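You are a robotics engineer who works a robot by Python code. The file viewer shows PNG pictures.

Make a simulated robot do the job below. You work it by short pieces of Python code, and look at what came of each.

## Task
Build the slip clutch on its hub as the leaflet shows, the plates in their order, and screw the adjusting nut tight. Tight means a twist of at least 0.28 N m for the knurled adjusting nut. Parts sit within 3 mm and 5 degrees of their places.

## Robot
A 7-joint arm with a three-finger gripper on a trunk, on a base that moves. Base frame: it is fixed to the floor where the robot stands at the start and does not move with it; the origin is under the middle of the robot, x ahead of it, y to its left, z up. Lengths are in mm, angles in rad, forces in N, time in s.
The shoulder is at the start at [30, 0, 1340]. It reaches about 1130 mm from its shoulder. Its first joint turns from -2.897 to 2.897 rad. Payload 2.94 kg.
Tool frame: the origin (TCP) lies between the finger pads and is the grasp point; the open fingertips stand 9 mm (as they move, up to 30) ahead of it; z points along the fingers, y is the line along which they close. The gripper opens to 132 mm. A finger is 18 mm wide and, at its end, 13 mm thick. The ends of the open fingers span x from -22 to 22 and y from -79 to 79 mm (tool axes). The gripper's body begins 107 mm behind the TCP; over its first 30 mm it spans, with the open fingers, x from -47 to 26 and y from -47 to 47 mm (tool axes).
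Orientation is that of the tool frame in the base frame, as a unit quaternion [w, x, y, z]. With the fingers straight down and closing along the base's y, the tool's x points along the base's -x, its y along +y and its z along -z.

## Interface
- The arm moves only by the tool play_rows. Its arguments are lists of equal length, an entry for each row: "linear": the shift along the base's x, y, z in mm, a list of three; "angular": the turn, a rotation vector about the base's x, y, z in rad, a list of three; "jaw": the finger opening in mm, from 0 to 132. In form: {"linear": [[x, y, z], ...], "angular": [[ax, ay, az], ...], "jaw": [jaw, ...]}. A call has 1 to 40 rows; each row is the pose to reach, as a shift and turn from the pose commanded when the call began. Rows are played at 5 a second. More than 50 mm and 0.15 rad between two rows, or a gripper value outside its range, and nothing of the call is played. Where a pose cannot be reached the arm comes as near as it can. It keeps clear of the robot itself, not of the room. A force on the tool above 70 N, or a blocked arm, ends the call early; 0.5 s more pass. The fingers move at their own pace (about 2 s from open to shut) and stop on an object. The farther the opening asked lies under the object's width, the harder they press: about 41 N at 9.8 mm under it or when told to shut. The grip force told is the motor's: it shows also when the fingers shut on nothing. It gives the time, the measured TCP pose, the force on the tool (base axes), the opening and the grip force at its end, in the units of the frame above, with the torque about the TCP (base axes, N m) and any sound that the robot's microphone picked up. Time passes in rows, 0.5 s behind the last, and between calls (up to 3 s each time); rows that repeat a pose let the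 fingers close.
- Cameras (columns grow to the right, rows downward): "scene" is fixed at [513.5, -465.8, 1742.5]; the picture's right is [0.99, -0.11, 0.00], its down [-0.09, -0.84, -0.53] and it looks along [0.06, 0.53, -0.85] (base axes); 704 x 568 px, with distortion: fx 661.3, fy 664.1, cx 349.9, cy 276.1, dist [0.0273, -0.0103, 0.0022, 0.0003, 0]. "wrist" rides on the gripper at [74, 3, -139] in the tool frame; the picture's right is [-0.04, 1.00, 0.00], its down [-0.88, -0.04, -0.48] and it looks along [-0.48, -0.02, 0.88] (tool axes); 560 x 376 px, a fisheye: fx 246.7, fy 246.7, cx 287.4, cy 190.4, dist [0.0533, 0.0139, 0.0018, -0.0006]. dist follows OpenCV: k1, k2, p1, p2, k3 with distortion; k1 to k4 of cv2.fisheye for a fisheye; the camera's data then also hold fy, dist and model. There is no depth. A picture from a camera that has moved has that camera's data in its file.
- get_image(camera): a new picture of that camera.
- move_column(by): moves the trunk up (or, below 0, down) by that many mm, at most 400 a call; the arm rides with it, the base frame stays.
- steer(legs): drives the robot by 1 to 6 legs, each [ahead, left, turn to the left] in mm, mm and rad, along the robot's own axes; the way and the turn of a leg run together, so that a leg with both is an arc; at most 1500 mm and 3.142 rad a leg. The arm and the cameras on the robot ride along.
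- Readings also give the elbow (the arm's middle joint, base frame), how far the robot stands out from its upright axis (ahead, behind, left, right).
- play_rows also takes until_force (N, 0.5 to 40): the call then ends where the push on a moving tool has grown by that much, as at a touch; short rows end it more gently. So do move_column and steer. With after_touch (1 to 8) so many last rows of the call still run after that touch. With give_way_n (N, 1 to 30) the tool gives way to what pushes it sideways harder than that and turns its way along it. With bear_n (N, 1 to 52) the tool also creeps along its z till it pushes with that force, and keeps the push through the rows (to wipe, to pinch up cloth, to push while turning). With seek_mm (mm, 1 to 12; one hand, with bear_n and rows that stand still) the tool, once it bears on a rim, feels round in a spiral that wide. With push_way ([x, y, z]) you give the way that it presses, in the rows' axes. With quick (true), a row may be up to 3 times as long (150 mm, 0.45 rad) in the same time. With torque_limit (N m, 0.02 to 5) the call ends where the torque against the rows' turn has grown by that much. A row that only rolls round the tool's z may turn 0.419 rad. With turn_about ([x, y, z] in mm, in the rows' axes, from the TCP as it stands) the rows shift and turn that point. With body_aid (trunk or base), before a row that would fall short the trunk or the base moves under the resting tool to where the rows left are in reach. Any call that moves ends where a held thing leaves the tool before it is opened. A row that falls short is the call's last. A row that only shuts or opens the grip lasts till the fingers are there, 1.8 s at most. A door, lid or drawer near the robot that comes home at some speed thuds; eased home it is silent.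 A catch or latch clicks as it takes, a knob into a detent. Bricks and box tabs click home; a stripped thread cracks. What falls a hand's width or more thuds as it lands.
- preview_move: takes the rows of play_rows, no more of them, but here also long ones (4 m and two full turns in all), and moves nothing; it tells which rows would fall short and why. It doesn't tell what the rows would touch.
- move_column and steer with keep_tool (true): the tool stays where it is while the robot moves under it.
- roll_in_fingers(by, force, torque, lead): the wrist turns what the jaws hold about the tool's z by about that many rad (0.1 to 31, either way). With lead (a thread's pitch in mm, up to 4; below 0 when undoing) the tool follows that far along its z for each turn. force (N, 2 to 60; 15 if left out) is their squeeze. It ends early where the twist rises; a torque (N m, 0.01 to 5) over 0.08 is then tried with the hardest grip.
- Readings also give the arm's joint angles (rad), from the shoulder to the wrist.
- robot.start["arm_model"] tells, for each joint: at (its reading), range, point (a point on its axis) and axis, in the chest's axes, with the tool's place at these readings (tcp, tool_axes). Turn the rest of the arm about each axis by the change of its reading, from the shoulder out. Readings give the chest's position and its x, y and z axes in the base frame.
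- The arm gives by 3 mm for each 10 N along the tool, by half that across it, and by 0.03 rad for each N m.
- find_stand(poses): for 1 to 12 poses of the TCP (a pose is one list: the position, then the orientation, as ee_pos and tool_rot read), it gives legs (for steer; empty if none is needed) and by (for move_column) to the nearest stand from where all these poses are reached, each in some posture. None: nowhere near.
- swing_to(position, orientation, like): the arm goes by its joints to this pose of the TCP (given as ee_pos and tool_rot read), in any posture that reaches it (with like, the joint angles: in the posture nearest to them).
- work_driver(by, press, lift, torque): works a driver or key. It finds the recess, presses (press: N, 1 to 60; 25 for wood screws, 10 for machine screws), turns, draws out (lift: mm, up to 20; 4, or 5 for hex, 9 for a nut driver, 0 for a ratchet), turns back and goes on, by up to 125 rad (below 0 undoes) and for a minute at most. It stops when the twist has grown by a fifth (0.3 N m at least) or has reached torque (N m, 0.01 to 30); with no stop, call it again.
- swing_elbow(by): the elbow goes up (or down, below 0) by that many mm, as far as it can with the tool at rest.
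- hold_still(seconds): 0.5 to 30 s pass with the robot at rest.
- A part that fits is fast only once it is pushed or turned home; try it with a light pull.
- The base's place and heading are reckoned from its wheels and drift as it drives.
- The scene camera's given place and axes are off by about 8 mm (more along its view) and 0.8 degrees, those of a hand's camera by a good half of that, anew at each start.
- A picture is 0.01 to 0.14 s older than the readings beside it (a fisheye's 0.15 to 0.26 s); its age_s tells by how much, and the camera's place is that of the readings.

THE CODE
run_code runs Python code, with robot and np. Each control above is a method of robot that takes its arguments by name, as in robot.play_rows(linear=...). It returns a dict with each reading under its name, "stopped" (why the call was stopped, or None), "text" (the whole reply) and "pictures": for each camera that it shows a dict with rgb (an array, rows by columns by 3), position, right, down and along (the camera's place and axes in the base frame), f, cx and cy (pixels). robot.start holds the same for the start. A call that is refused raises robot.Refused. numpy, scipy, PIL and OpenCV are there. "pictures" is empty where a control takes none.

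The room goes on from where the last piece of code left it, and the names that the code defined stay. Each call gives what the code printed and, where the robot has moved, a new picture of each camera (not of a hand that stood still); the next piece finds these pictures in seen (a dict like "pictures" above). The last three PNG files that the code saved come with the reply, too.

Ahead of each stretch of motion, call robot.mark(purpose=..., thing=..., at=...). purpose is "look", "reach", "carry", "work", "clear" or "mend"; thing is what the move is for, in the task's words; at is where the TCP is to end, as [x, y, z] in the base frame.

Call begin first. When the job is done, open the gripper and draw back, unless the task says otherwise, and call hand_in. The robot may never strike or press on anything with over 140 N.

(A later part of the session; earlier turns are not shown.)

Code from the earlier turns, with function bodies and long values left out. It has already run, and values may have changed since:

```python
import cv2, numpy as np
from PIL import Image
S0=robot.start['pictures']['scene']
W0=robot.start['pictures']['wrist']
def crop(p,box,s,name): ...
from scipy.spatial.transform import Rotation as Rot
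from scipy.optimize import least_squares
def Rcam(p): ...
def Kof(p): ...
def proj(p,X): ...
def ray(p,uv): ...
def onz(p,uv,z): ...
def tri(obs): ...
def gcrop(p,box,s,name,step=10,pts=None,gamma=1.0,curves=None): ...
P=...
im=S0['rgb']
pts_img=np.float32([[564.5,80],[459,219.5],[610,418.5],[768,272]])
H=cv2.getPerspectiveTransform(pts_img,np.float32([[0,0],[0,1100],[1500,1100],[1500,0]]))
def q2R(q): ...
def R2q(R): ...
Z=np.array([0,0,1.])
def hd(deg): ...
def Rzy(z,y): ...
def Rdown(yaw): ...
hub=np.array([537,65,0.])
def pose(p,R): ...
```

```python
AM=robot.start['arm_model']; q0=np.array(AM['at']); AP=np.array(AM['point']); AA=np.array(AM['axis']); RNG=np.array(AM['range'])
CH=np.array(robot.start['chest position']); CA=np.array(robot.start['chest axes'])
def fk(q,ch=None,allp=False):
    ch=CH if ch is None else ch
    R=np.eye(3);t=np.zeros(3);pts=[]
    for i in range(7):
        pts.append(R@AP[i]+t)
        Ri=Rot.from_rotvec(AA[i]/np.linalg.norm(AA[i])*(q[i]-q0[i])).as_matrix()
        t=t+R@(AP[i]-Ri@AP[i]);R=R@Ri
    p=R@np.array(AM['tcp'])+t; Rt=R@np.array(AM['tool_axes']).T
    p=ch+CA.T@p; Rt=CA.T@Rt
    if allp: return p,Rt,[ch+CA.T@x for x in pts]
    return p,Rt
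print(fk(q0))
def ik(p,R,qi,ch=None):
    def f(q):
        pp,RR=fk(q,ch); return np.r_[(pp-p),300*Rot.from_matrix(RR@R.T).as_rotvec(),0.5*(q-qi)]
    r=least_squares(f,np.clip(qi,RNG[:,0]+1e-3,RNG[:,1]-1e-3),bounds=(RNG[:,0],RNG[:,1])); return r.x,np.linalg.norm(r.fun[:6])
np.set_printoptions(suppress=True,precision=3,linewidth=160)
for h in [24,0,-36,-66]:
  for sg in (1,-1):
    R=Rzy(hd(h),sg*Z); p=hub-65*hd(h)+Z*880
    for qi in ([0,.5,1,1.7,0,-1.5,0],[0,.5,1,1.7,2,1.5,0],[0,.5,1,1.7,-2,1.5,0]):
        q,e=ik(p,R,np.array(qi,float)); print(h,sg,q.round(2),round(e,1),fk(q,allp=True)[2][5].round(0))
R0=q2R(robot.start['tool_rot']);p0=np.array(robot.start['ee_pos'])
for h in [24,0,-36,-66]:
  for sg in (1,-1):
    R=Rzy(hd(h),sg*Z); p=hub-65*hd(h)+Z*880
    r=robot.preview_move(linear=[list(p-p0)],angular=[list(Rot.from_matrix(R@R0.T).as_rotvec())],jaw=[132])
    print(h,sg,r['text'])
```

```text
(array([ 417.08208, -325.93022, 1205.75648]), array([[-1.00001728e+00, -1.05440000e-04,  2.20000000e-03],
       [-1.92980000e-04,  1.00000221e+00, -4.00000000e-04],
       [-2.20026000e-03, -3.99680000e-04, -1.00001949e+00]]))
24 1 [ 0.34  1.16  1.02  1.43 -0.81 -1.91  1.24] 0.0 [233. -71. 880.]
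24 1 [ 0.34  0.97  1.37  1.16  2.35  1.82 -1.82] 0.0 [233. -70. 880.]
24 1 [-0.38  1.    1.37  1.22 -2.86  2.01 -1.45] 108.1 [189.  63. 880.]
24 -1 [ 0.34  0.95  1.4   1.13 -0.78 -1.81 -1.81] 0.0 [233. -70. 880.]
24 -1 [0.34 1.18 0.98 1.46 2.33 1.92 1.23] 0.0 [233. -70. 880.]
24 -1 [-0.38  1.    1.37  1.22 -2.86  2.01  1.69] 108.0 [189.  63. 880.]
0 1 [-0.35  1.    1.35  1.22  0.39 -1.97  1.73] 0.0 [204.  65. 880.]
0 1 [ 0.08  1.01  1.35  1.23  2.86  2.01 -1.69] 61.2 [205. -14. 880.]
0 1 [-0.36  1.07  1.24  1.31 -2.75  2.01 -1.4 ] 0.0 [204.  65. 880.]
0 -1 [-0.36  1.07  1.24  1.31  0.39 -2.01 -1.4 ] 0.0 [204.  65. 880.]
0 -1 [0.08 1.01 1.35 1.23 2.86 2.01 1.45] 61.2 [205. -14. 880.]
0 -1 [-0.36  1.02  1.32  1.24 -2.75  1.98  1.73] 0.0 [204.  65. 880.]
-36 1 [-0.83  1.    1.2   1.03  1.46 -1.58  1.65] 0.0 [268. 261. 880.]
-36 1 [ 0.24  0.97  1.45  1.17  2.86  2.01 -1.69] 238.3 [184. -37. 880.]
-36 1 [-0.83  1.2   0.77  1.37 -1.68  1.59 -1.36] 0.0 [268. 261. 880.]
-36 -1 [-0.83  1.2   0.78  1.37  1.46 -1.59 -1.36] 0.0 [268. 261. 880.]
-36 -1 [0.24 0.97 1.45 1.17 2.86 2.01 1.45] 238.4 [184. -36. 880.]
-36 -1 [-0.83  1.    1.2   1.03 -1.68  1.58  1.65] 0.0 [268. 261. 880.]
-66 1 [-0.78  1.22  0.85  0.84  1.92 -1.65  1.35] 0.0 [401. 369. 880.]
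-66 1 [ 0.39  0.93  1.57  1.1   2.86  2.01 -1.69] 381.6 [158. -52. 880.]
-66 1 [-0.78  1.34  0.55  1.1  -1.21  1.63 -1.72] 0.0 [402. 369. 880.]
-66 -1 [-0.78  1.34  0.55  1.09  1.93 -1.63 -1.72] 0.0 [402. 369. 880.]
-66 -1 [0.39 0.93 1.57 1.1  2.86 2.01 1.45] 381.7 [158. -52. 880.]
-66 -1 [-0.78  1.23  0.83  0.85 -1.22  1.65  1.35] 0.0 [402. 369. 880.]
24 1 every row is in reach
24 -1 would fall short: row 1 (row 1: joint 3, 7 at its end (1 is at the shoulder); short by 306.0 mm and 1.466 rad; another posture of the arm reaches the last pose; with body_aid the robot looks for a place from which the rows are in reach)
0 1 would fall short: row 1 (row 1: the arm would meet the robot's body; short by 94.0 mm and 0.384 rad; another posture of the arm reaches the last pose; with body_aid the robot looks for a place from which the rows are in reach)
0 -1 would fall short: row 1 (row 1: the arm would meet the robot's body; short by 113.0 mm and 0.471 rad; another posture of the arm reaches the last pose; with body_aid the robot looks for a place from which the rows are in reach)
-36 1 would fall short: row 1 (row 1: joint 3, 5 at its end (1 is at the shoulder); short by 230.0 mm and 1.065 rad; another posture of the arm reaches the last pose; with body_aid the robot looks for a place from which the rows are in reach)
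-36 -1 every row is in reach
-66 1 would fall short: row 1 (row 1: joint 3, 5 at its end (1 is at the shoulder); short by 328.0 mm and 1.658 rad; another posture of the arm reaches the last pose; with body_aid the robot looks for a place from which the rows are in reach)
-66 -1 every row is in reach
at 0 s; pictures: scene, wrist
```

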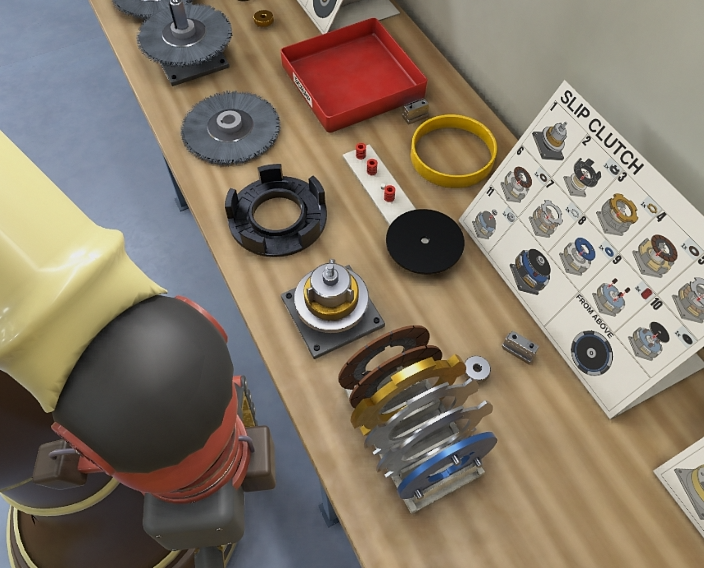

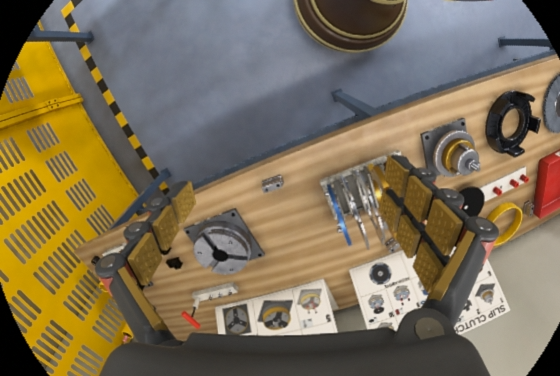

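```python
from scipy.spatial.transform import Slerp
from scipy.interpolate import CubicSpline, PchipInterpolator
ST={'p':np.array(robot.start['ee_pos'],float),'R':q2R(robot.start['tool_rot']),'jaw':132.,'last':robot.start}
LOG=[]
def plan(wps,vmax=40,wmax=0.12,minrows=2,ease=True):
    # wps: list of (p,R,jaw); smooth path from the commanded pose
    P=[ST['p']]+[np.array(w[0],float) for w in wps]; Rs=[ST['R']]; J=[ST['jaw']]
    for w in wps:
        Rs.append(Rs[-1] if w[1] is None else w[1]); J.append(J[-1] if (len(w)<3 or w[2] is None) else w[2])
    s=[0]
    for i in range(1,len(P)):
        d=np.linalg.norm(P[i]-P[i-1])/vmax; a=Rot.from_matrix(Rs[i]@Rs[i-1].T).magnitude()/wmax
        s.append(s[-1]+max(d,a,1e-3))
    s=np.array(s); sl=Slerp(s,Rot.from_matrix(np.array(Rs)))
    pi=PchipInterpolator(s,np.array(P)) if len(P)>2 else (lambda x:np.array([np.interp(x,s,np.array(P)[:,k]) for k in range(3)]).T)
    n=max(minrows,int(np.ceil(s[-1]))+(2 if ease else 0))
    while True:
        if ease and n>=4:
            w=np.ones(n);w[0]=.4;w[-1]=.3;w[1]=.8;w[-2]=.7
        else: w=np.ones(n)
        x=np.minimum(np.cumsum(w)/w.sum()*s[-1],s[-1])
        pp=pi(x);RR=sl(x).as_matrix();jj=np.interp(x,s,J)
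        dp=np.linalg.norm(np.diff(np.vstack([P[0],pp]),axis=0),axis=1).max()
        da=max(Rot.from_matrix(b@a.T).magnitude() for a,b in zip([Rs[0]]+list(RR[:-1]),RR))
        if dp<49 and da<0.147: break
        n+=1
    return pp,RR,jj
def rows(pp,RR,jj):
    return dict(linear=[[float(v) for v in p-ST['p']] for p in pp],angular=[[float(v) for v in Rot.from_matrix(R@ST['R'].T).as_rotvec()] for R in RR],jaw=[float(j) for j in jj])
def show(r):
    print('t',r['clock'],'pos',r['ee_pos'],'F',r['contact_force'],'T',r['wrist_torque'],'w',r['gripper_width'],'g',r['grip_force'],'stop',r['stopped'])
    print('   q',r['joint angles'],'cmd-meas',(ST['p']-np.array(r['ee_pos'])).round(1),np.degrees(Rot.from_matrix(ST['R']@q2R(r['tool_rot']).T).as_rotvec()).round(2))
    known=('clock','ee_pos','tool_rot','contact_force','wrist_torque','gripper_width','grip_force','joint angles','elbow','trunk travel','robot x','stands out','chest ')
    for l in r['text'].split('\n'):
        if l.strip() and not l.startswith(known): print('   >',l)
def play(pp,RR,jj,**kw):
    pp=list(pp);RR=list(RR);jj=list(jj)
    while pp:
        a,b,c=pp[:40],RR[:40],jj[:40]; pp,RR,jj=pp[40:],RR[40:],jj[40:]
        r=robot.play_rows(**rows(a,b,c),**kw)
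        ST['p']=np.array(a[-1],float);ST['R']=np.array(b[-1]);ST['jaw']=float(c[-1]);ST['last']=r;LOG.append(r)
        show(r)
        if r['stopped'] or 'bear_n' in kw or 'give_way_n' in kw:
            sync(r); break
    return r
def sync(r):
    ST['p']=np.array(r['ee_pos'],float);ST['R']=q2R(r['tool_rot']);ST['last']=r
def go(wps,vmax=40,wmax=0.12,minrows=2,ease=True,hold=0,**kw):
    pp,RR,jj=plan(wps,vmax,wmax,minrows,ease)
    pp=list(pp)+[pp[-1]]*hold;RR=list(RR)+[RR[-1]]*hold;jj=list(jj)+[jj[-1]]*hold
    return play(pp,RR,jj,**kw)
def prev(wps,**k):
    pp,RR,jj=plan(wps,**k); st=max(1,int(np.ceil(len(pp)/40))); idx=list(range(len(pp)-1,-1,-st))[::-1]
    print(len(pp),robot.preview_move(**rows(pp[idx],RR[idx],jj[idx]))['text'])
PIC={}
def snap(name):
    w=robot.get_image(camera='wrist'); s=robot.get_image(camera='scene')
    W=dict(w['pictures']['wrist']); W['tp']=np.array(ST['last']['ee_pos'],float); W['tR']=q2R(ST['last']['tool_rot'])
    PIC[name]=(W,s['pictures']['scene']); return PIC[name]
W0=dict(W0);W0['tp']=p0;W0['tR']=R0;PIC['0']=(W0,S0)
tops=onz(S0,[(269,167.5),(317,183),(308,226),(252,235.5),(229,197)],835)
c=tops.mean(0);print(c,[round(np.degrees(np.arctan2(*(t-c)[1::-1]))) for t in tops],np.linalg.norm(tops-c,axis=1))
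robot.mark(purpose='reach',thing='clutch basket',at=[464,255,830])
r=go([((500,-190,1090),Rdown(15),132)]); snap('a')
r=go([((470,30,1010),Rdown(24),125)]); snap('b')
gcrop(PIC['a'][0],(140,40,560,376),3,'a.png',step=20)
gcrop(PIC['b'][0],(60,20,520,376),3,'b.png',step=20)
```

```text
[462.88  267.644 835.   ] [95, 23, -48, -121, 167] [78.432 82.758 79.813 80.978 81.666]
t 2.5 pos [500.7, -188.1, 1092.2] F [-0.3, 0.2, 0.5] T [-0.05, 0.04, -0.01] w 132.0 g 0.0 stop None
   q [0.382, 0.204, 0.607, 1.738, -0.003, 0.586, -0.642] cmd-meas [-0.7 -1.9 -2.2] [ 0.13 -0.1  -0.06]
   > joints allow a turn about the tool's z of: [3.665, -2.269]
t 5.5 pos [470.0, 29.8, 1010.3] F [0.6, 0.4, -0.8] T [0.01, 0.03, -0.02] w 124.7 g 0.1 stop None
   q [-0.068, 0.213, 0.737, 1.836, -0.003, 0.351, -0.351] cmd-meas [ 0.   0.2 -0.3] [ 0.11  0.02 -0.24]
   > joints allow a turn about the tool's z of: [3.316, -2.618]
at 6 s; pictures: scene, wrist, a.png, b.png
```

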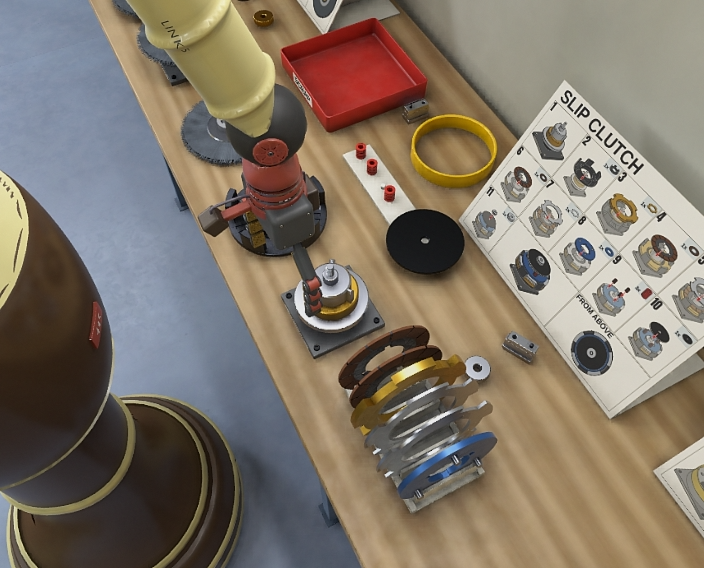

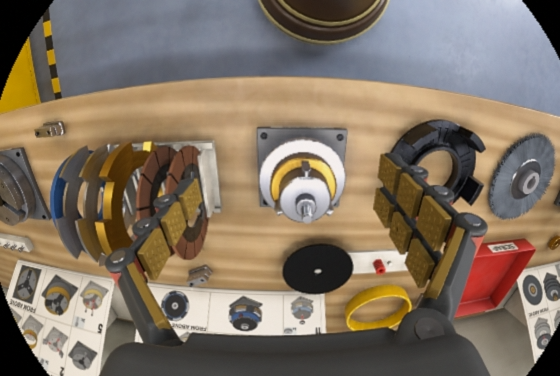

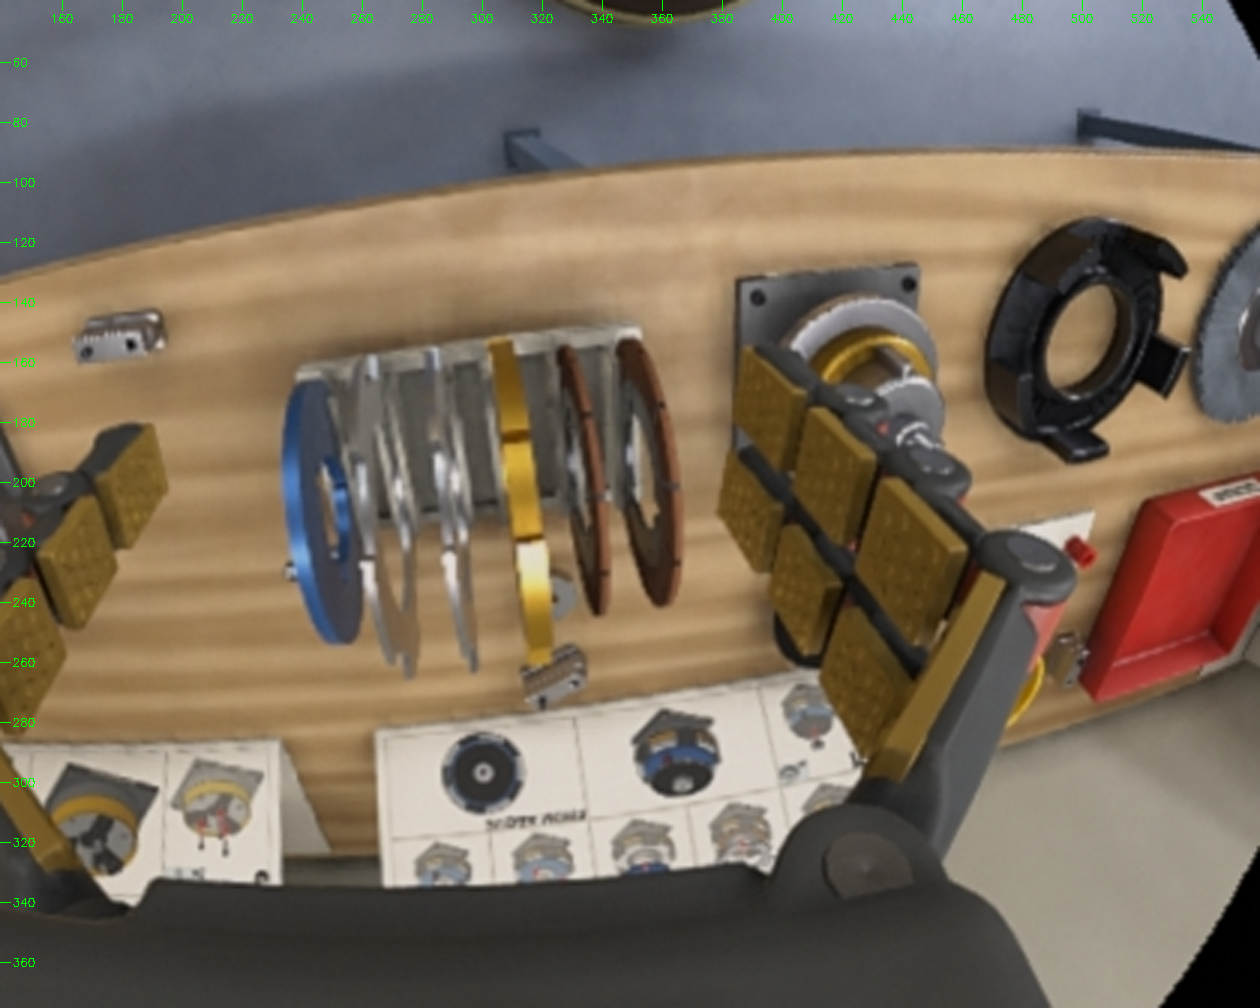

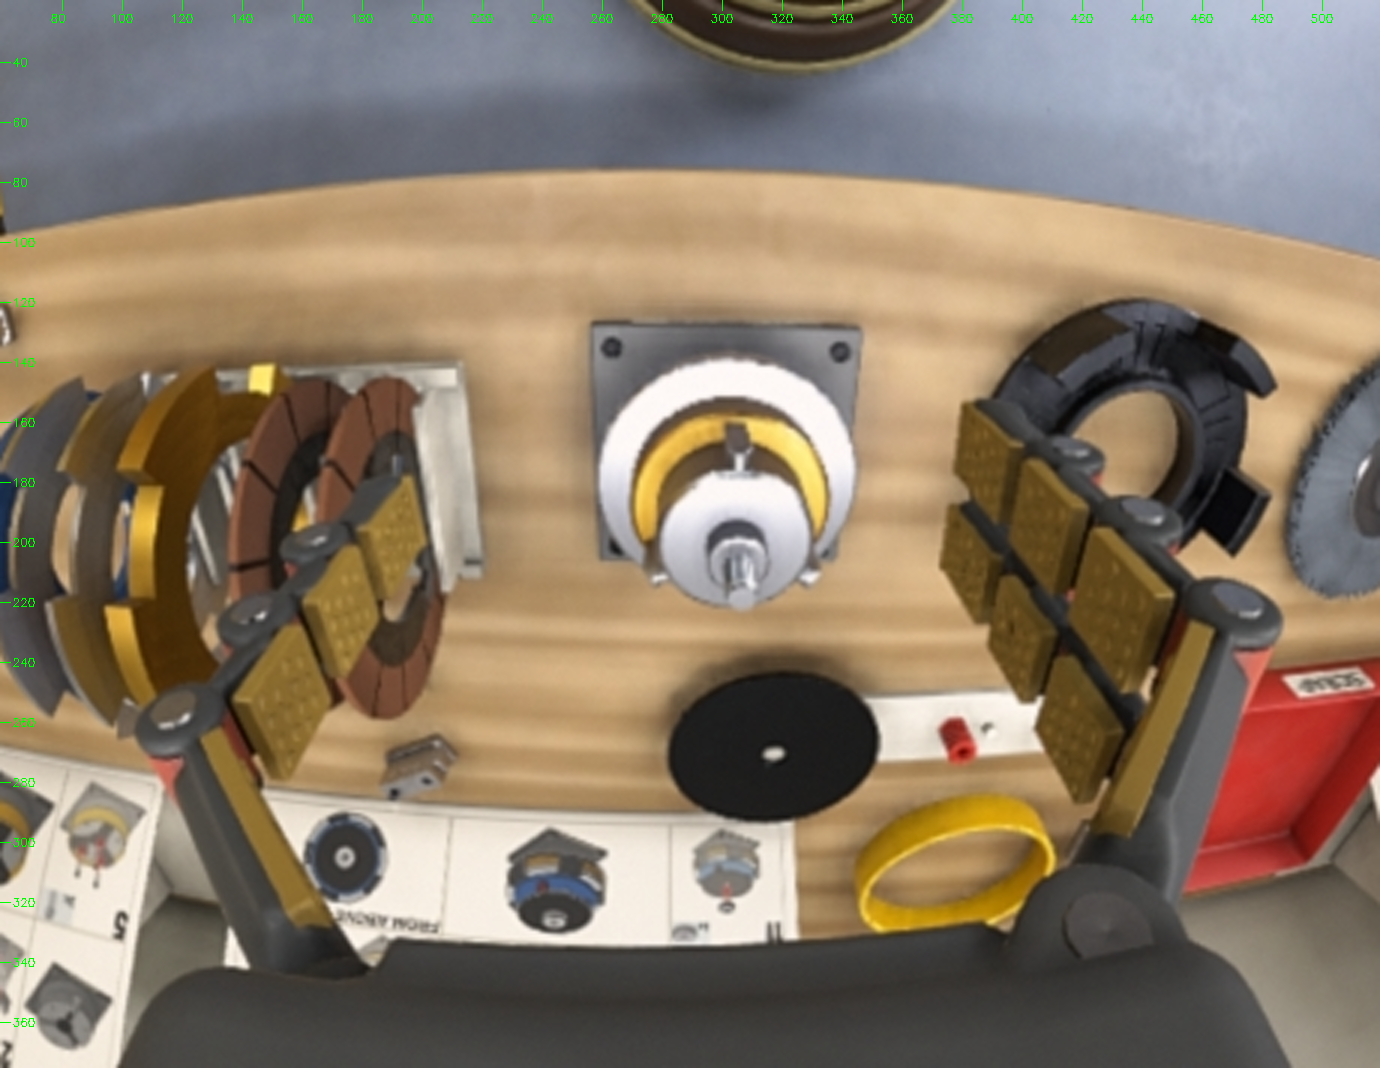

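```python
r=go([((455,250,925),Rdown(41),112)] if False else [((460,150,985),Rdown(33),118),((458,255,930),Rdown(41),112)]); snap('c')
gcrop(PIC['c'][0],(60,20,520,376),3,'c.png',step=20,gamma=0.7)
gcrop(PIC['b'][0],(240,110,420,310),6,'b.png',step=10)
gcrop(PIC['c'][1],(150,30,420,300),4,'cs.png',step=20)
```

```text
t 7.7 pos [459.7, 257.3, 930.7] F [-1.0, 0.4, -0.4] T [-0.02, -0.01, 0.05] w 113.0 g 0.1 stop None
   q [-0.539, 0.459, 0.747, 1.611, -0.009, 0.319, -0.169] cmd-meas [-1.7 -2.3 -0.7] [ 0.25 -0.03 -0.11]
   > joints allow a turn about the tool's z of: [3.142, -2.793]
at 8 s; pictures: scene, wrist, c.png, b.png, cs.png
```

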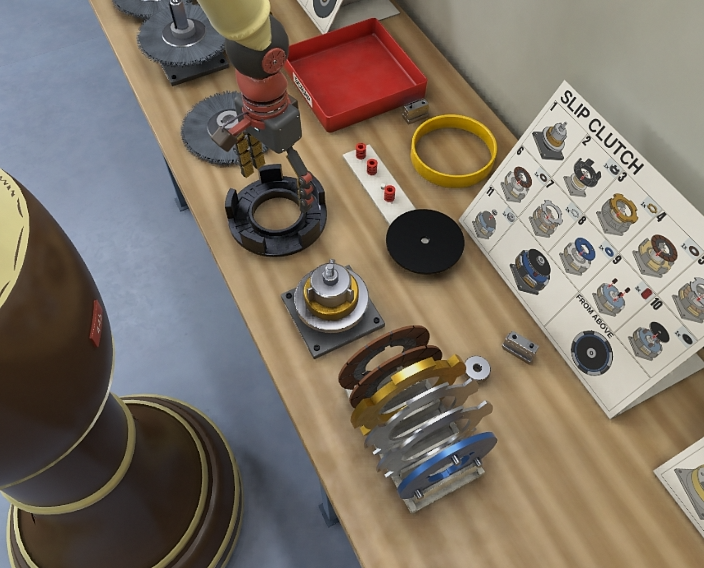

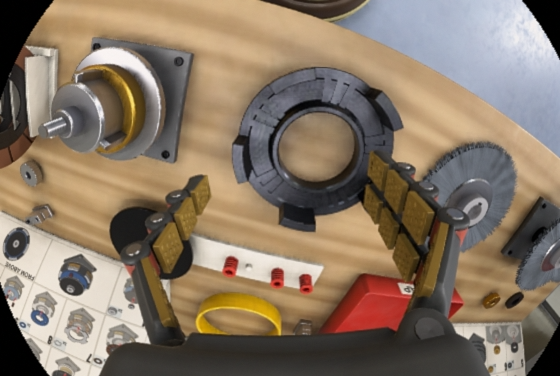

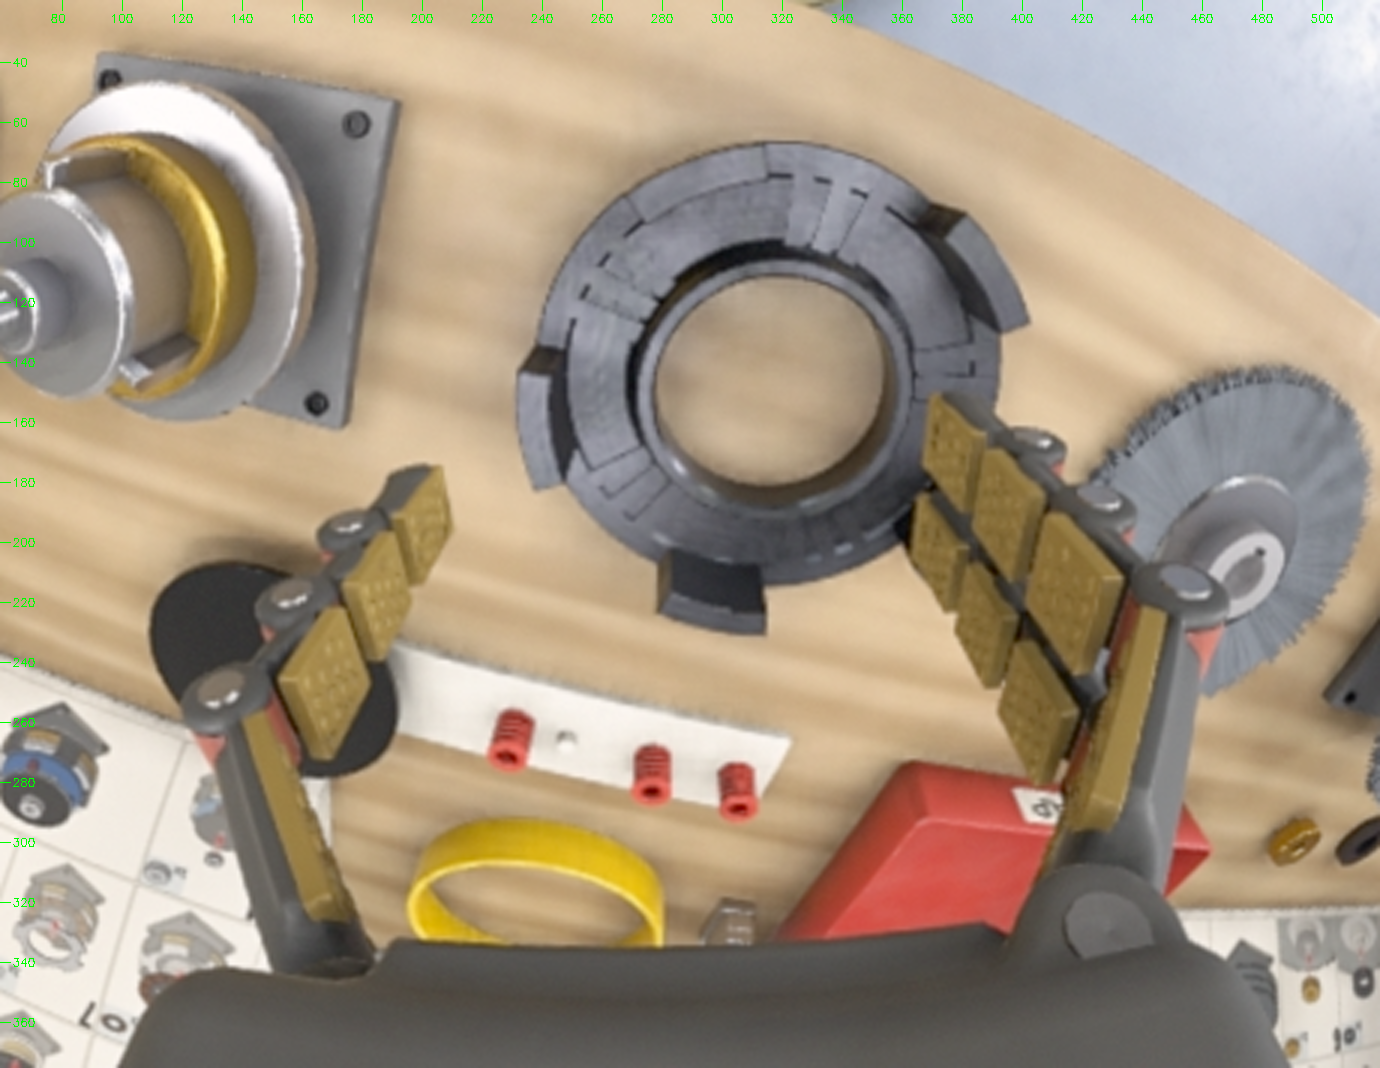

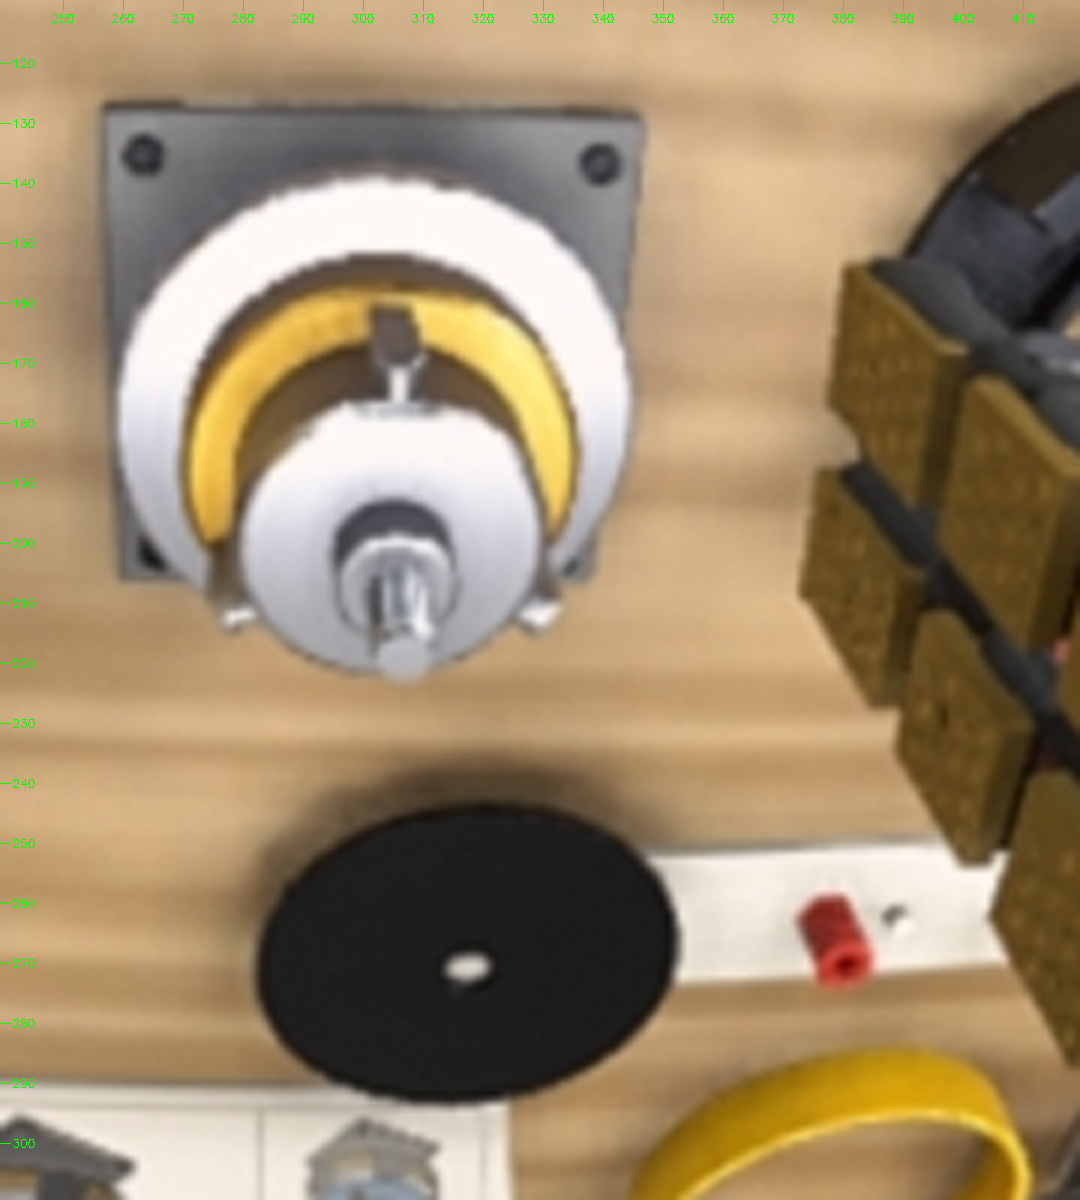

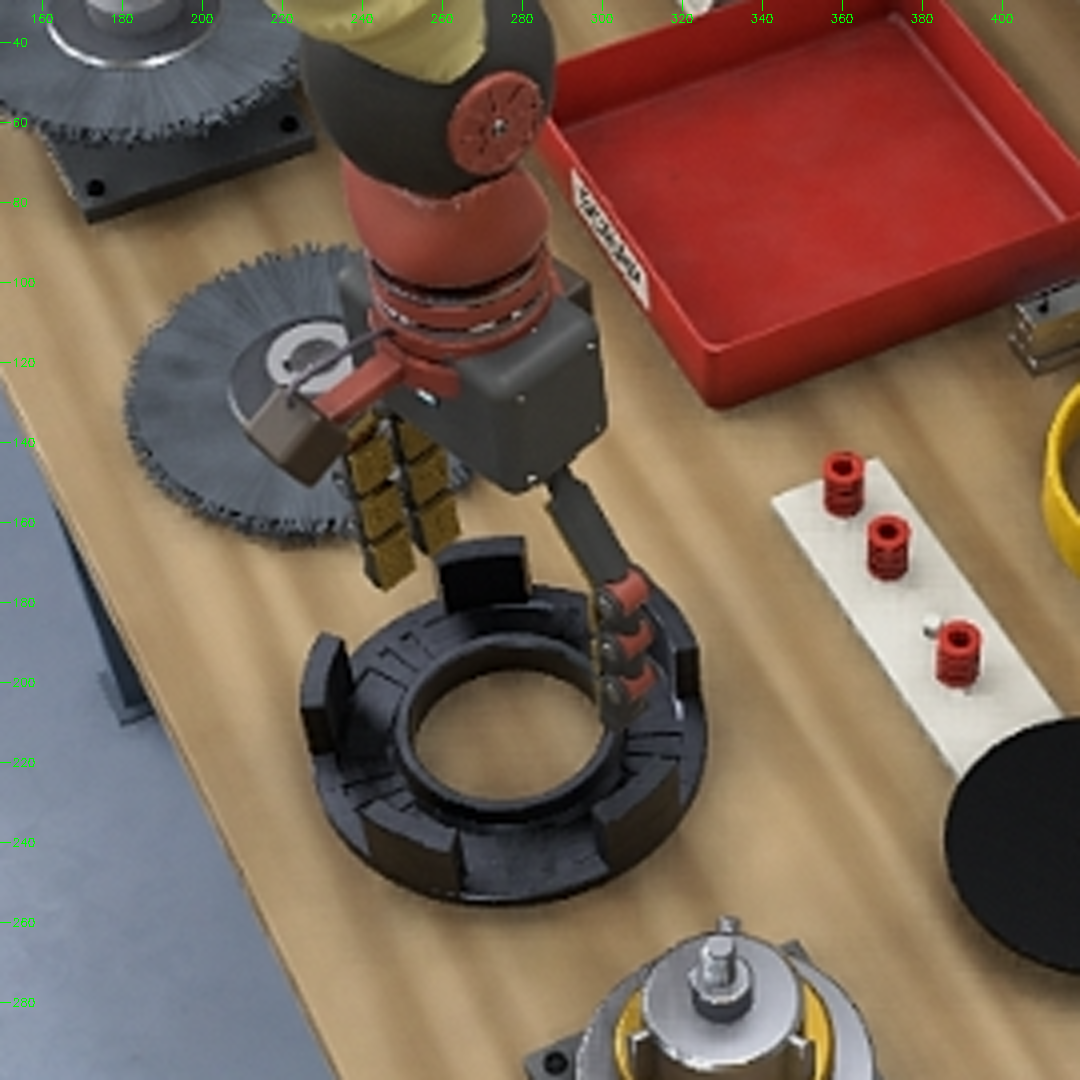

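```python
IM={'s':S0,'0':PIC['0'][0],'a':PIC['a'][0],'b':PIC['b'][0],'c':PIC['c'][0]}
OBS={
'bolt1':{'s':(288.5,295.3),'0':(462.5,123.5),'a':(442.3,134),'b':(339.5,136.7),'c':(178,60.5)},
'bolt2':{'s':(316.5,347.3),'0':(426.5,137),'a':(391.7,138.3),'b':(263.3,135.3),'c':(96.5,45.5)},
'stud':{'s':(329.5,266.5),'b':(306.7,219),'c':(44,130)},
'peg':{'s':(424.7,240.3),'0':(465.5,206.8),'b':(317.5,270.7)},
'sp1':{'s':(360.3,146.3),'0':(526,178.5),'a':(501,225),'c':(305.7,288)},
'sp2':{'s':(371.5,162.3),'0':(516.3,184),'c':(276.3,282.7)},
'sp3':{'s':(389.3,189),'0':(499,192),'b':(380.3,270.2),'c':(228.3,271.3)},
'strip':{'s':(342.5,154.5),'0':(525,166.5),'a':(503.5,209.5),'c':(323,265.5)},
'c1':{'s':(280.7,294.5),'0':(463.5,117.5),'a':(444.5,126.7),'b':(346.5,128.8),'c':(192.5,53)},
'c2':{'s':(314,355.5),'0':(420.5,133.5),'a':(384.7,132),'b':(256.8,126.6),'c':(92.5,37)},
'above':{'s':(591.5,352.7),'0':(380,273.2),'a':(300.3,296.7),'b':(174.3,304.7),'c':(17,243)},
'nut':{'s':(477,367),'c':(28,174)},
'jawA':{'s':(514.5,336.7),'a':(331.5,264),'b':(204,273)},
'jawB':{'s':(531.5,345.7),'a':(320,273.3),'b':(190.7,283.5),'0':(391.7,249.7)},
}
def montage(OBS,name,h=9,s=8,cols=9,keys=None):
    tiles=[]
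    for k,o in OBS.items():
        if keys and k not in keys: continue
        for i,(u,v) in o.items():
            M=np.float32([[s,0,-(u-h)*s],[0,s,-(v-h)*s]])
            t=cv2.warpAffine(IM[i]['rgb'],M,(2*h*s,2*h*s),flags=cv2.INTER_CUBIC).copy()
            cv2.drawMarker(t,(h*s,h*s),(0,255,0),cv2.MARKER_CROSS,10,1); cv2.putText(t,k+' '+i,(2,12),0,.45,(0,255,255),1); tiles.append(t)
    while len(tiles)%cols: tiles.append(np.zeros_like(tiles[0]))
    Image.fromarray(np.vstack([np.hstack(tiles[i:i+cols]) for i in range(0,len(tiles),cols)])).save(name)
montage(OBS,'m.png')
for k in '0abc':
    W=IM[k]; print(k,W['tR'].T@(W['position']-W['tp']),(Rcam(W)@W['tR']).round(4).tolist())
```

```text
0 [  72.484    3.732 -138.248] [[-0.0402, 0.9992, 0.0006], [-0.8783, -0.0351, -0.4767], [-0.4764, -0.0197, 0.879]]
a [  75.527    4.259 -139.038] [[-0.0429, 0.9991, -0.0], [-0.8777, -0.0376, -0.4776], [-0.4772, -0.0205, 0.8786]]
b [  74.535    4.084 -140.077] [[-0.0454, 0.999, -0.0011], [-0.8793, -0.0406, -0.4746], [-0.4741, -0.0205, 0.8802]]
c [  74.845    3.308 -139.366] [[-0.0447, 0.999, 0.0003], [-0.8781, -0.039, -0.4769], [-0.4764, -0.0216, 0.8789]]
at 8 s; pictures: m.png
```

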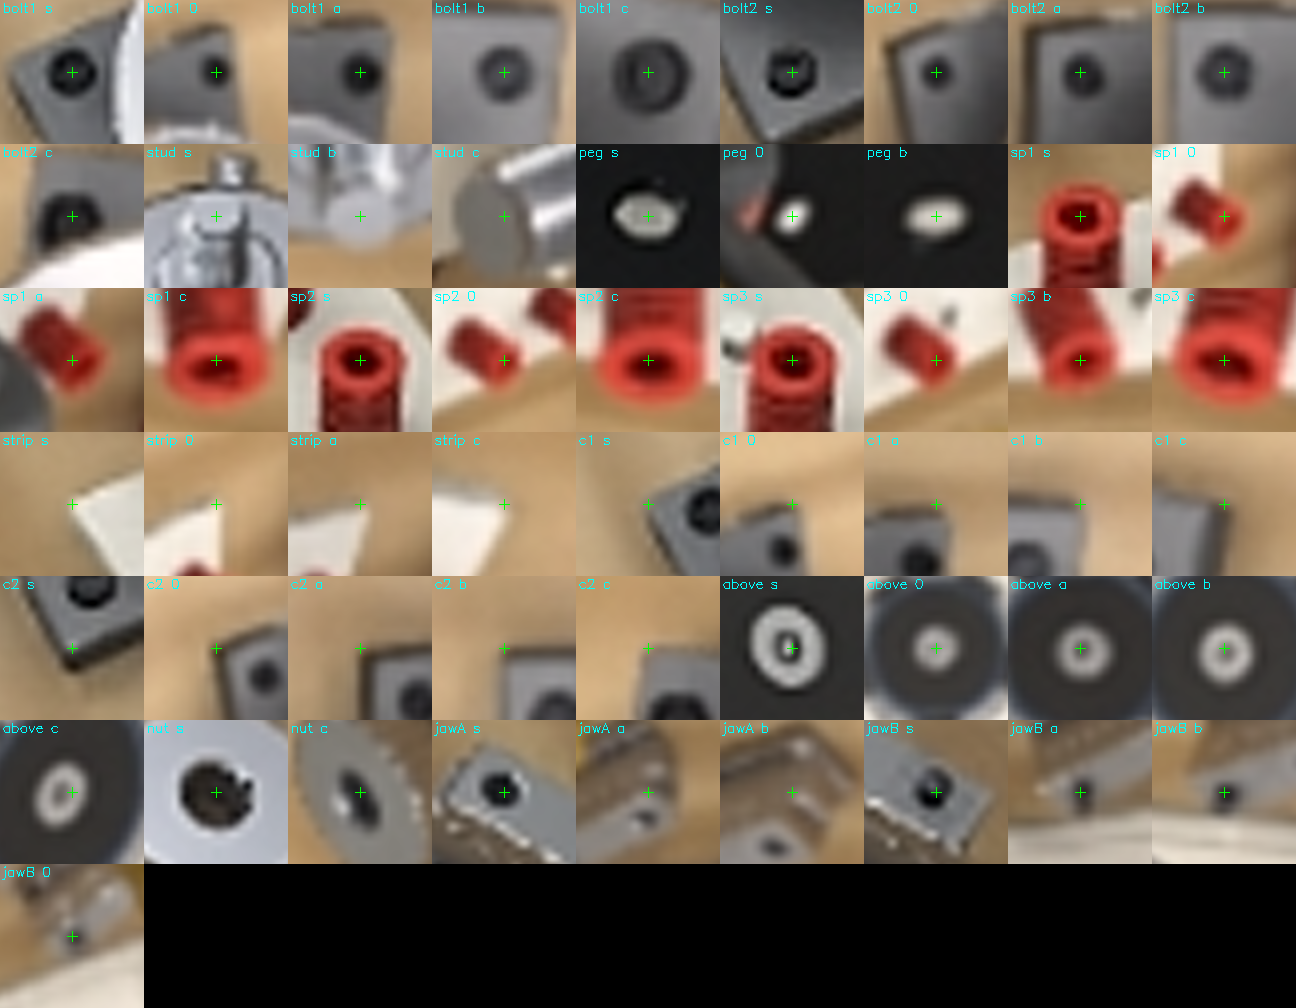

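```python
def adj(k,i,du,dv): u,v=OBS[k][i]; OBS[k][i]=(u+du/8,v+dv/8)
adj('bolt1','c',3,2);adj('bolt1','b',0,2);adj('bolt2','a',3,3);adj('bolt2','c',-2,5);adj('bolt2','s',0,1)
adj('stud','c',-10,10);adj('stud','s',0,-4);adj('stud','b',0,2);adj('peg','s',2,-2);adj('sp1','c',-2,7);adj('sp2','c',2,5);adj('sp3','c',2,4);adj('sp1','a',4,6);adj('sp1','0',2,5)
adj('strip','0',6,2);adj('strip','a',8,3);adj('strip','c',4,4);adj('above','s',-3,-2);adj('above','a',2,3);adj('above','b',2,5);adj('above','c',-11,2)
adj('nut','s',0,2);adj('nut','c',-1,6);adj('jawA','s',-3,-2);adj('jawA','a',-2,26);adj('jawA','b',-19,55);adj('jawB','s',-2,-2);adj('jawB','a',0,3);adj('jawB','b',0,3);adj('jawB','0',1,4)
OBS.pop('c1');OBS.pop('c2')
CAMP=np.array([74,3,-139.]); CAMR=np.mean([Rcam(IM[k])@IM[k]['tR'] for k in '0abc'],0); uu,_,vv=np.linalg.svd(CAMR); CAMR=uu@vv
def corr(p,x,mode='cam'):
    q=dict(p); R=Rcam(p); pos=np.array(p['position'],float)
    if mode=='tool' and 'tR' in p: R=CAMR@p['tR'].T; pos=p['tp']+p['tR']@CAMP
    uu,_,vv=np.linalg.svd(R);R=uu@vv
    q['position']=pos+R.T@x[:3]; R2=Rot.from_rotvec(x[3:6]/1000).as_matrix()@R
    q['right'],q['down'],q['along']=R2; return q
def BA(mode,perpose=0):
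    keys=list(OBS); X0=np.array([tri([(IM[i],uv) for i,uv in OBS[k].items()])[0] for k in keys]); ws=[i for i in IM if i!='s']
    def cams(x):
        C={i:corr(IM[i],x[:6] if i=='s' else x[6:12],mode) for i in IM}
        if perpose:
            for n,i in enumerate(ws): C[i]=corr(C[i],x[12+3*len(keys)+6*n:][:6])
        return C
    def f(x):
        C=cams(x); X=x[12:12+3*len(keys)].reshape(-1,3); r=[]
        for n,k in enumerate(keys):
            for i,uv in OBS[k].items(): r+=list((proj(C[i],X[n])[0]-uv)/0.3)
        r+=list(x[:3]/6)+list(x[3:6]/10)+list(x[6:9]/3.5)+list(x[9:12]/6)
        if perpose: r+=list((x[12+3*len(keys):].reshape(-1,6)/(perpose*np.array([.7,.7,.7,2,2,2]))).ravel())
        return np.array(r)
    r=least_squares(f,np.r_[np.zeros(12),X0.ravel(),np.zeros(6*len(ws) if perpose else 0)],loss='soft_l1')
    cov=np.linalg.inv(r.jac.T@r.jac); n=sum(len(o) for o in OBS.values())*2
    print(mode,perpose,'rms px',0.3*np.sqrt(np.mean(r.fun[:n]**2)).round(3),'scene',r.x[:6].round(1),'wrist',r.x[6:12].round(1),'sd',np.sqrt(np.diag(cov))[6:15].round(1))
    return r.x,dict(zip(keys,r.x[12:12+3*len(keys)].reshape(-1,3))),cams(r.x)
for m,pp in (('cam',0),('tool',0),('cam',1)):
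    x,PT,C=BA(m,pp); print({k:v.round(1).tolist() for k,v in PT.items()})
```

```text
cam 0 rms px 0.4656 scene [-24.2 -26.3   9.2   0.5  16.8  11.1] wrist [ 25.9 -17.8  -2.6  -5.3  -2.2  16.4] sd [5.  7.1 4.7 4.9 3.2 4.5 6.  4.6 5.5]
{'bolt1': [433.4, 123.9, 809.5], 'bolt2': [473.1, 24.6, 810.7], 'stud': [504.2, 95.1, 931.1], 'peg': [672.2, 203.8, 819.8], 'sp1': [583.7, 427.1, 822.5], 'sp2': [600.0, 385.1, 823.5], 'sp3': [625.1, 318.2, 823.9], 'strip': [549.7, 435.2, 795.7], 'above': [884.8, -36.6, 841.6], 'nut': [716.9, -33.5, 814.8], 'jawA': [779.3, 4.6, 830.7], 'jawB': [800.8, -14.2, 833.6]}
tool 0 rms px 0.4899 scene [-20.3 -22.5   4.2  -3.1  15.2  14.6] wrist [ 24.1 -16.   -1.7  -1.3  -3.6  17.4] sd [4.6 6.2 3.9 4.4 3.2 4.5 5.4 4.5 4.6]
{'bolt1': [438.1, 124.4, 807.3], 'bolt2': [478.4, 24.5, 808.3], 'stud': [509.3, 95.0, 929.6], 'peg': [678.6, 205.5, 818.3], 'sp1': [589.3, 430.9, 820.7], 'sp2': [605.6, 388.3, 822.0], 'sp3': [631.0, 320.8, 822.5], 'strip': [555.0, 439.0, 793.7], 'above': [893.2, -36.2, 840.7], 'nut': [724.2, -33.3, 812.6], 'jawA': [786.7, 4.8, 829.7], 'jawB': [808.4, -14.0, 832.4]}
cam 1 rms px 0.1887 scene [ -2.2 -13.5 -15.9  -1.5  12.3  -1.6] wrist [ 0.3 -4.5  1.7 -3.7 -4.  -1.7] sd [3.  4.8 3.9 4.6 3.2 3.8 4.6 3.6 4.6]
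{'bolt1': [457.2, 111.1, 807.7], 'bolt2': [495.9, 9.6, 807.8], 'stud': [528.4, 80.6, 931.5], 'peg': [701.0, 190.1, 817.7], 'sp1': [613.0, 413.3, 825.5], 'sp2': [629.0, 371.3, 825.8], 'sp3': [653.6, 304.1, 825.8], 'strip': [578.6, 421.8, 799.2], 'above': [914.5, -58.9, 837.8], 'nut': [743.0, -53.2, 811.0], 'jawA': [808.1, -14.0, 825.8], 'jawB': [830.1, -33.7, 828.2]}
at 8 s; pictures: none, as the robot has not moved
```

```python
n=len(OBS); print(x[12+3*n:].reshape(-1,6).round(1))
for r in [robot.start]+LOG: print(r['robot x, y, heading'],r['chest position'],r['chest axes'],r['trunk travel left (down, up)'])
g=robot.get_image(camera='wrist'); print(g['text']); print({k:v for k,v in g['pictures']['wrist'].items() if k!='rgb'}); print({k:v for k,v in PIC['c'][0].items() if k!='rgb'})
for r,k in zip(LOG,'abc'):
    w=r['pictures']['wrist']; print(w['position'],IM[k]['position'],w['along'],IM[k]['along'],w['age_s'])
    p,R=fk(r['joint angles'],np.array(r['chest position'])); print('fk',p-np.array(r['ee_pos']))
for keep in ('sabc','s0ab','s0bc','abc','0abc'):
    IMs,OBSs=IM,OBS
    IM={k:v for k,v in IMs.items() if k in keep}; OBS={k:{i:u for i,u in o.items() if i in keep} for k,o in OBSs.items()}; OBS={k:o for k,o in OBS.items() if len(o)>1}
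    print(keep,end=' '); x2,PT2,C2=BA('cam',0); print(PT2['bolt1'],PT2['stud'])
    IM,OBS=IMs,OBSs
```

```text
[[-0.1 -0.1 -0.5  0.3 -1.2 -0.3]
 [-0.2 -0.1  0.9 -1.   0.7  0.9]
 [ 2.4  0.6  0.5  1.9 -2.5  0.9]
 [-0.4 -0.4 -0.7 -1.3  2.5 -2.4]]
[-0.1, -1.9, -0.003] [4.6, -1.3, 1338.1] [[1.0, 0.0, -0.0032], [0.0, 1.0, 0.0013], [0.0032, -0.0013, 1.0]] [-403.0, 137.0]
[-0.1, -1.9, -0.003] [5.6, -1.1, 1338.3] [[1.0, 0.0, -0.0041], [0.0, 1.0, 0.0004], [0.0041, -0.0004, 1.0]] [-403.0, 137.0]
[-0.1, -1.9, -0.003] [4.6, 0.7, 1337.7] [[1.0, 0.0, -0.0041], [0.0, 1.0, -0.0012], [0.0041, 0.0012, 1.0]] [-403.0, 137.0]
[-0.1, -1.9, -0.003] [6.7, 4.1, 1337.3] [[1.0, 0.0, -0.0042], [0.0, 1.0, -0.0034], [0.0042, 0.0034, 1.0]] [-403.0, 137.0]
taken
{'position': array([ 401.2,  211.2, 1070.3]), 'right': array([-0.623,  0.782, -0.004]), 'down': array([0.688, 0.55 , 0.474]), 'along': array([ 0.373,  0.293, -0.88 ]), 'f': 246.7, 'cx': 287.4, 'cy': 190.4, 'fy': 246.7, 'dist': array([ 0.053,  0.014,  0.002, -0.001]), 'model': 'fisheye', 'age_s': 0.204}
{'position': array([ 401.2,  211.2, 1070.3]), 'right': array([-0.623,  0.782, -0.004]), 'down': array([0.688, 0.55 , 0.474]), 'along': array([ 0.373,  0.293, -0.88 ]), 'f': 246.7, 'cx': 287.4, 'cy': 190.4, 'fy': 246.7, 'dist': array([ 0.053,  0.014,  0.002, -0.001]), 'model': 'fisheye', 'age_s': 0.204, 'tp': array([459.7, 257.3, 930.7]), 'tR': array([[-0.753, -0.658, -0.   ],
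       [-0.658,  0.753, -0.004],
       [ 0.003, -0.003, -1.   ]])}
Traceback (most recent call last):
  File "code11", line 6, in <module>
    w=r['pictures']['wrist']; print(w['position'],IM[k]['position'],w['along'],IM[k]['along'],w['age_s'])
      ~~~~~~~~~~~~~^^^^^^^^^
KeyError: 'wrist'
at 8 s; pictures: none, as the robot has not moved
```

```python
print([list(r['pictures']) for r in LOG])
for r,k in zip([robot.start]+LOG,'0abc'):
    CA=np.array(r['chest axes']); p,R=fk(r['joint angles'],np.array(r['chest position'])); print('fk',p-np.array(r['ee_pos']),Rot.from_matrix(R@q2R(r['tool_rot']).T).as_rotvec()*1000)
CA=np.array(robot.start['chest axes'])
for keep in ('sabc','s0ab','s0bc','s0ac','abc','0abc'):
    IMs,OBSs=IM,OBS
    IM={k:v for k,v in IMs.items() if k in keep}; OBS={k:{i:u for i,u in o.items() if i in keep} for k,o in OBSs.items()}; OBS={k:o for k,o in OBS.items() if len(o)>1}
    print(keep,end=' '); x2,PT2,C2=BA('cam',0); print(PT2['bolt1'],PT2.get('stud'))
    IM,OBS=IMs,OBSs
```

```text
[[], [], []]
fk [-2.996  2.304  1.416] [-0.658 -2.624  1.632]
fk [-3.256  0.693  2.587] [-2.666 -6.334 -0.332]
fk [-3.842  1.304  2.315] [-1.248 -3.352 -1.177]
fk [-2.349  0.261  1.495] [ 0.225 -5.738 -0.949]
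sabc cam 0 rms px 0.39749999999999996 scene [-28.9 -26.2   4.9   1.2  13.6  18.2] wrist [ 27.2 -21.3  -1.9   1.3  -0.9  19.6] sd [5.2 7.  4.2 4.7 3.6 4.8 6.7 4.9 4.9]
[432.43  123.623 806.835] [502.163  95.32  929.832]
s0ab cam 0 rms px 0.2628 scene [ -4.  -16.4  -0.5   2.   21.    0.5] wrist [ 4.2 -8.9 -0.4 -5.9 -4.9  4.2] sd [3.7 4.7 3.2 5.1 2.8 3.5 3.6 3.9 4.2]
[448.235 105.478 817.599] [518.532  77.354 936.491]
s0bc cam 0 rms px 0.5013 scene [ -3.3  -7.2 -26.7  -9.5   8.7   3.8] wrist [ 5.2 -3.8  1.8  2.5 -5.3  1.9] sd [4.4 4.4 4.  4.  2.8 4.4 4.7 3.8 4.5]
[458.737 115.882 802.177] [530.822  84.449 928.492]
s0ac cam 0 rms px 0.2502 scene [ -9.8 -14.2 -11.1   1.4  11.6  -2.1] wrist [  1.4 -12.2   1.2  -4.   -3.5  -2.9] sd [3.  6.  3.7 3.7 3.  3.4 4.4 3.7 4.4]
[450.902 109.877 806.661] [521.327  79.901 929.352]
abc cam 0 rms px 0.44639999999999996 scene [0. 0. 0. 0. 0. 0.] wrist [26.1 -6.6 -1.7 -2.3 -3.6 20.1] sd [ 7.5 10.   4.1  5.7  4.   5.7 11.   5.   5. ]
[443.263 129.568 810.029] [515.244 100.341 933.55 ]
0abc cam 0 rms px 0.4734 scene [0. 0. 0. 0. 0. 0.] wrist [ 33.4 -15.5  -2.  -11.1  -3.4  21.5] sd [5.  7.  4.3 6.1 3.2 4.4 5.6 4.5 5.1]
[429.899 130.338 810.341] [501.555 102.398 931.546]
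at 8 s; pictures: none, as the robot has not moved
```

```python
def side(items,name):
    ims=[]
    for p,box,s in items:
        gcrop(p,box,s,'_t.png',gamma=0.7); ims.append(np.array(Image.open('_t.png')))
    h=max(i.shape[0] for i in ims); ims=[np.pad(i,((0,h-i.shape[0]),(0,4),(0,0))) for i in ims]
    Image.fromarray(np.hstack(ims)).save(name)
side([(IM['c'],(140,165,220,285),8),(IM['c'],(352,140,452,290),7)],'f1.png')
side([(IM['a'],(120,170,205,290),8),(IM['a'],(370,145,470,295),7)],'f2.png')
gcrop(IM['c'],(220,55,415,240),6,'f3.png',gamma=0.7)
```

```text
at 8 s; pictures: _t.png, f2.png, f3.png
```

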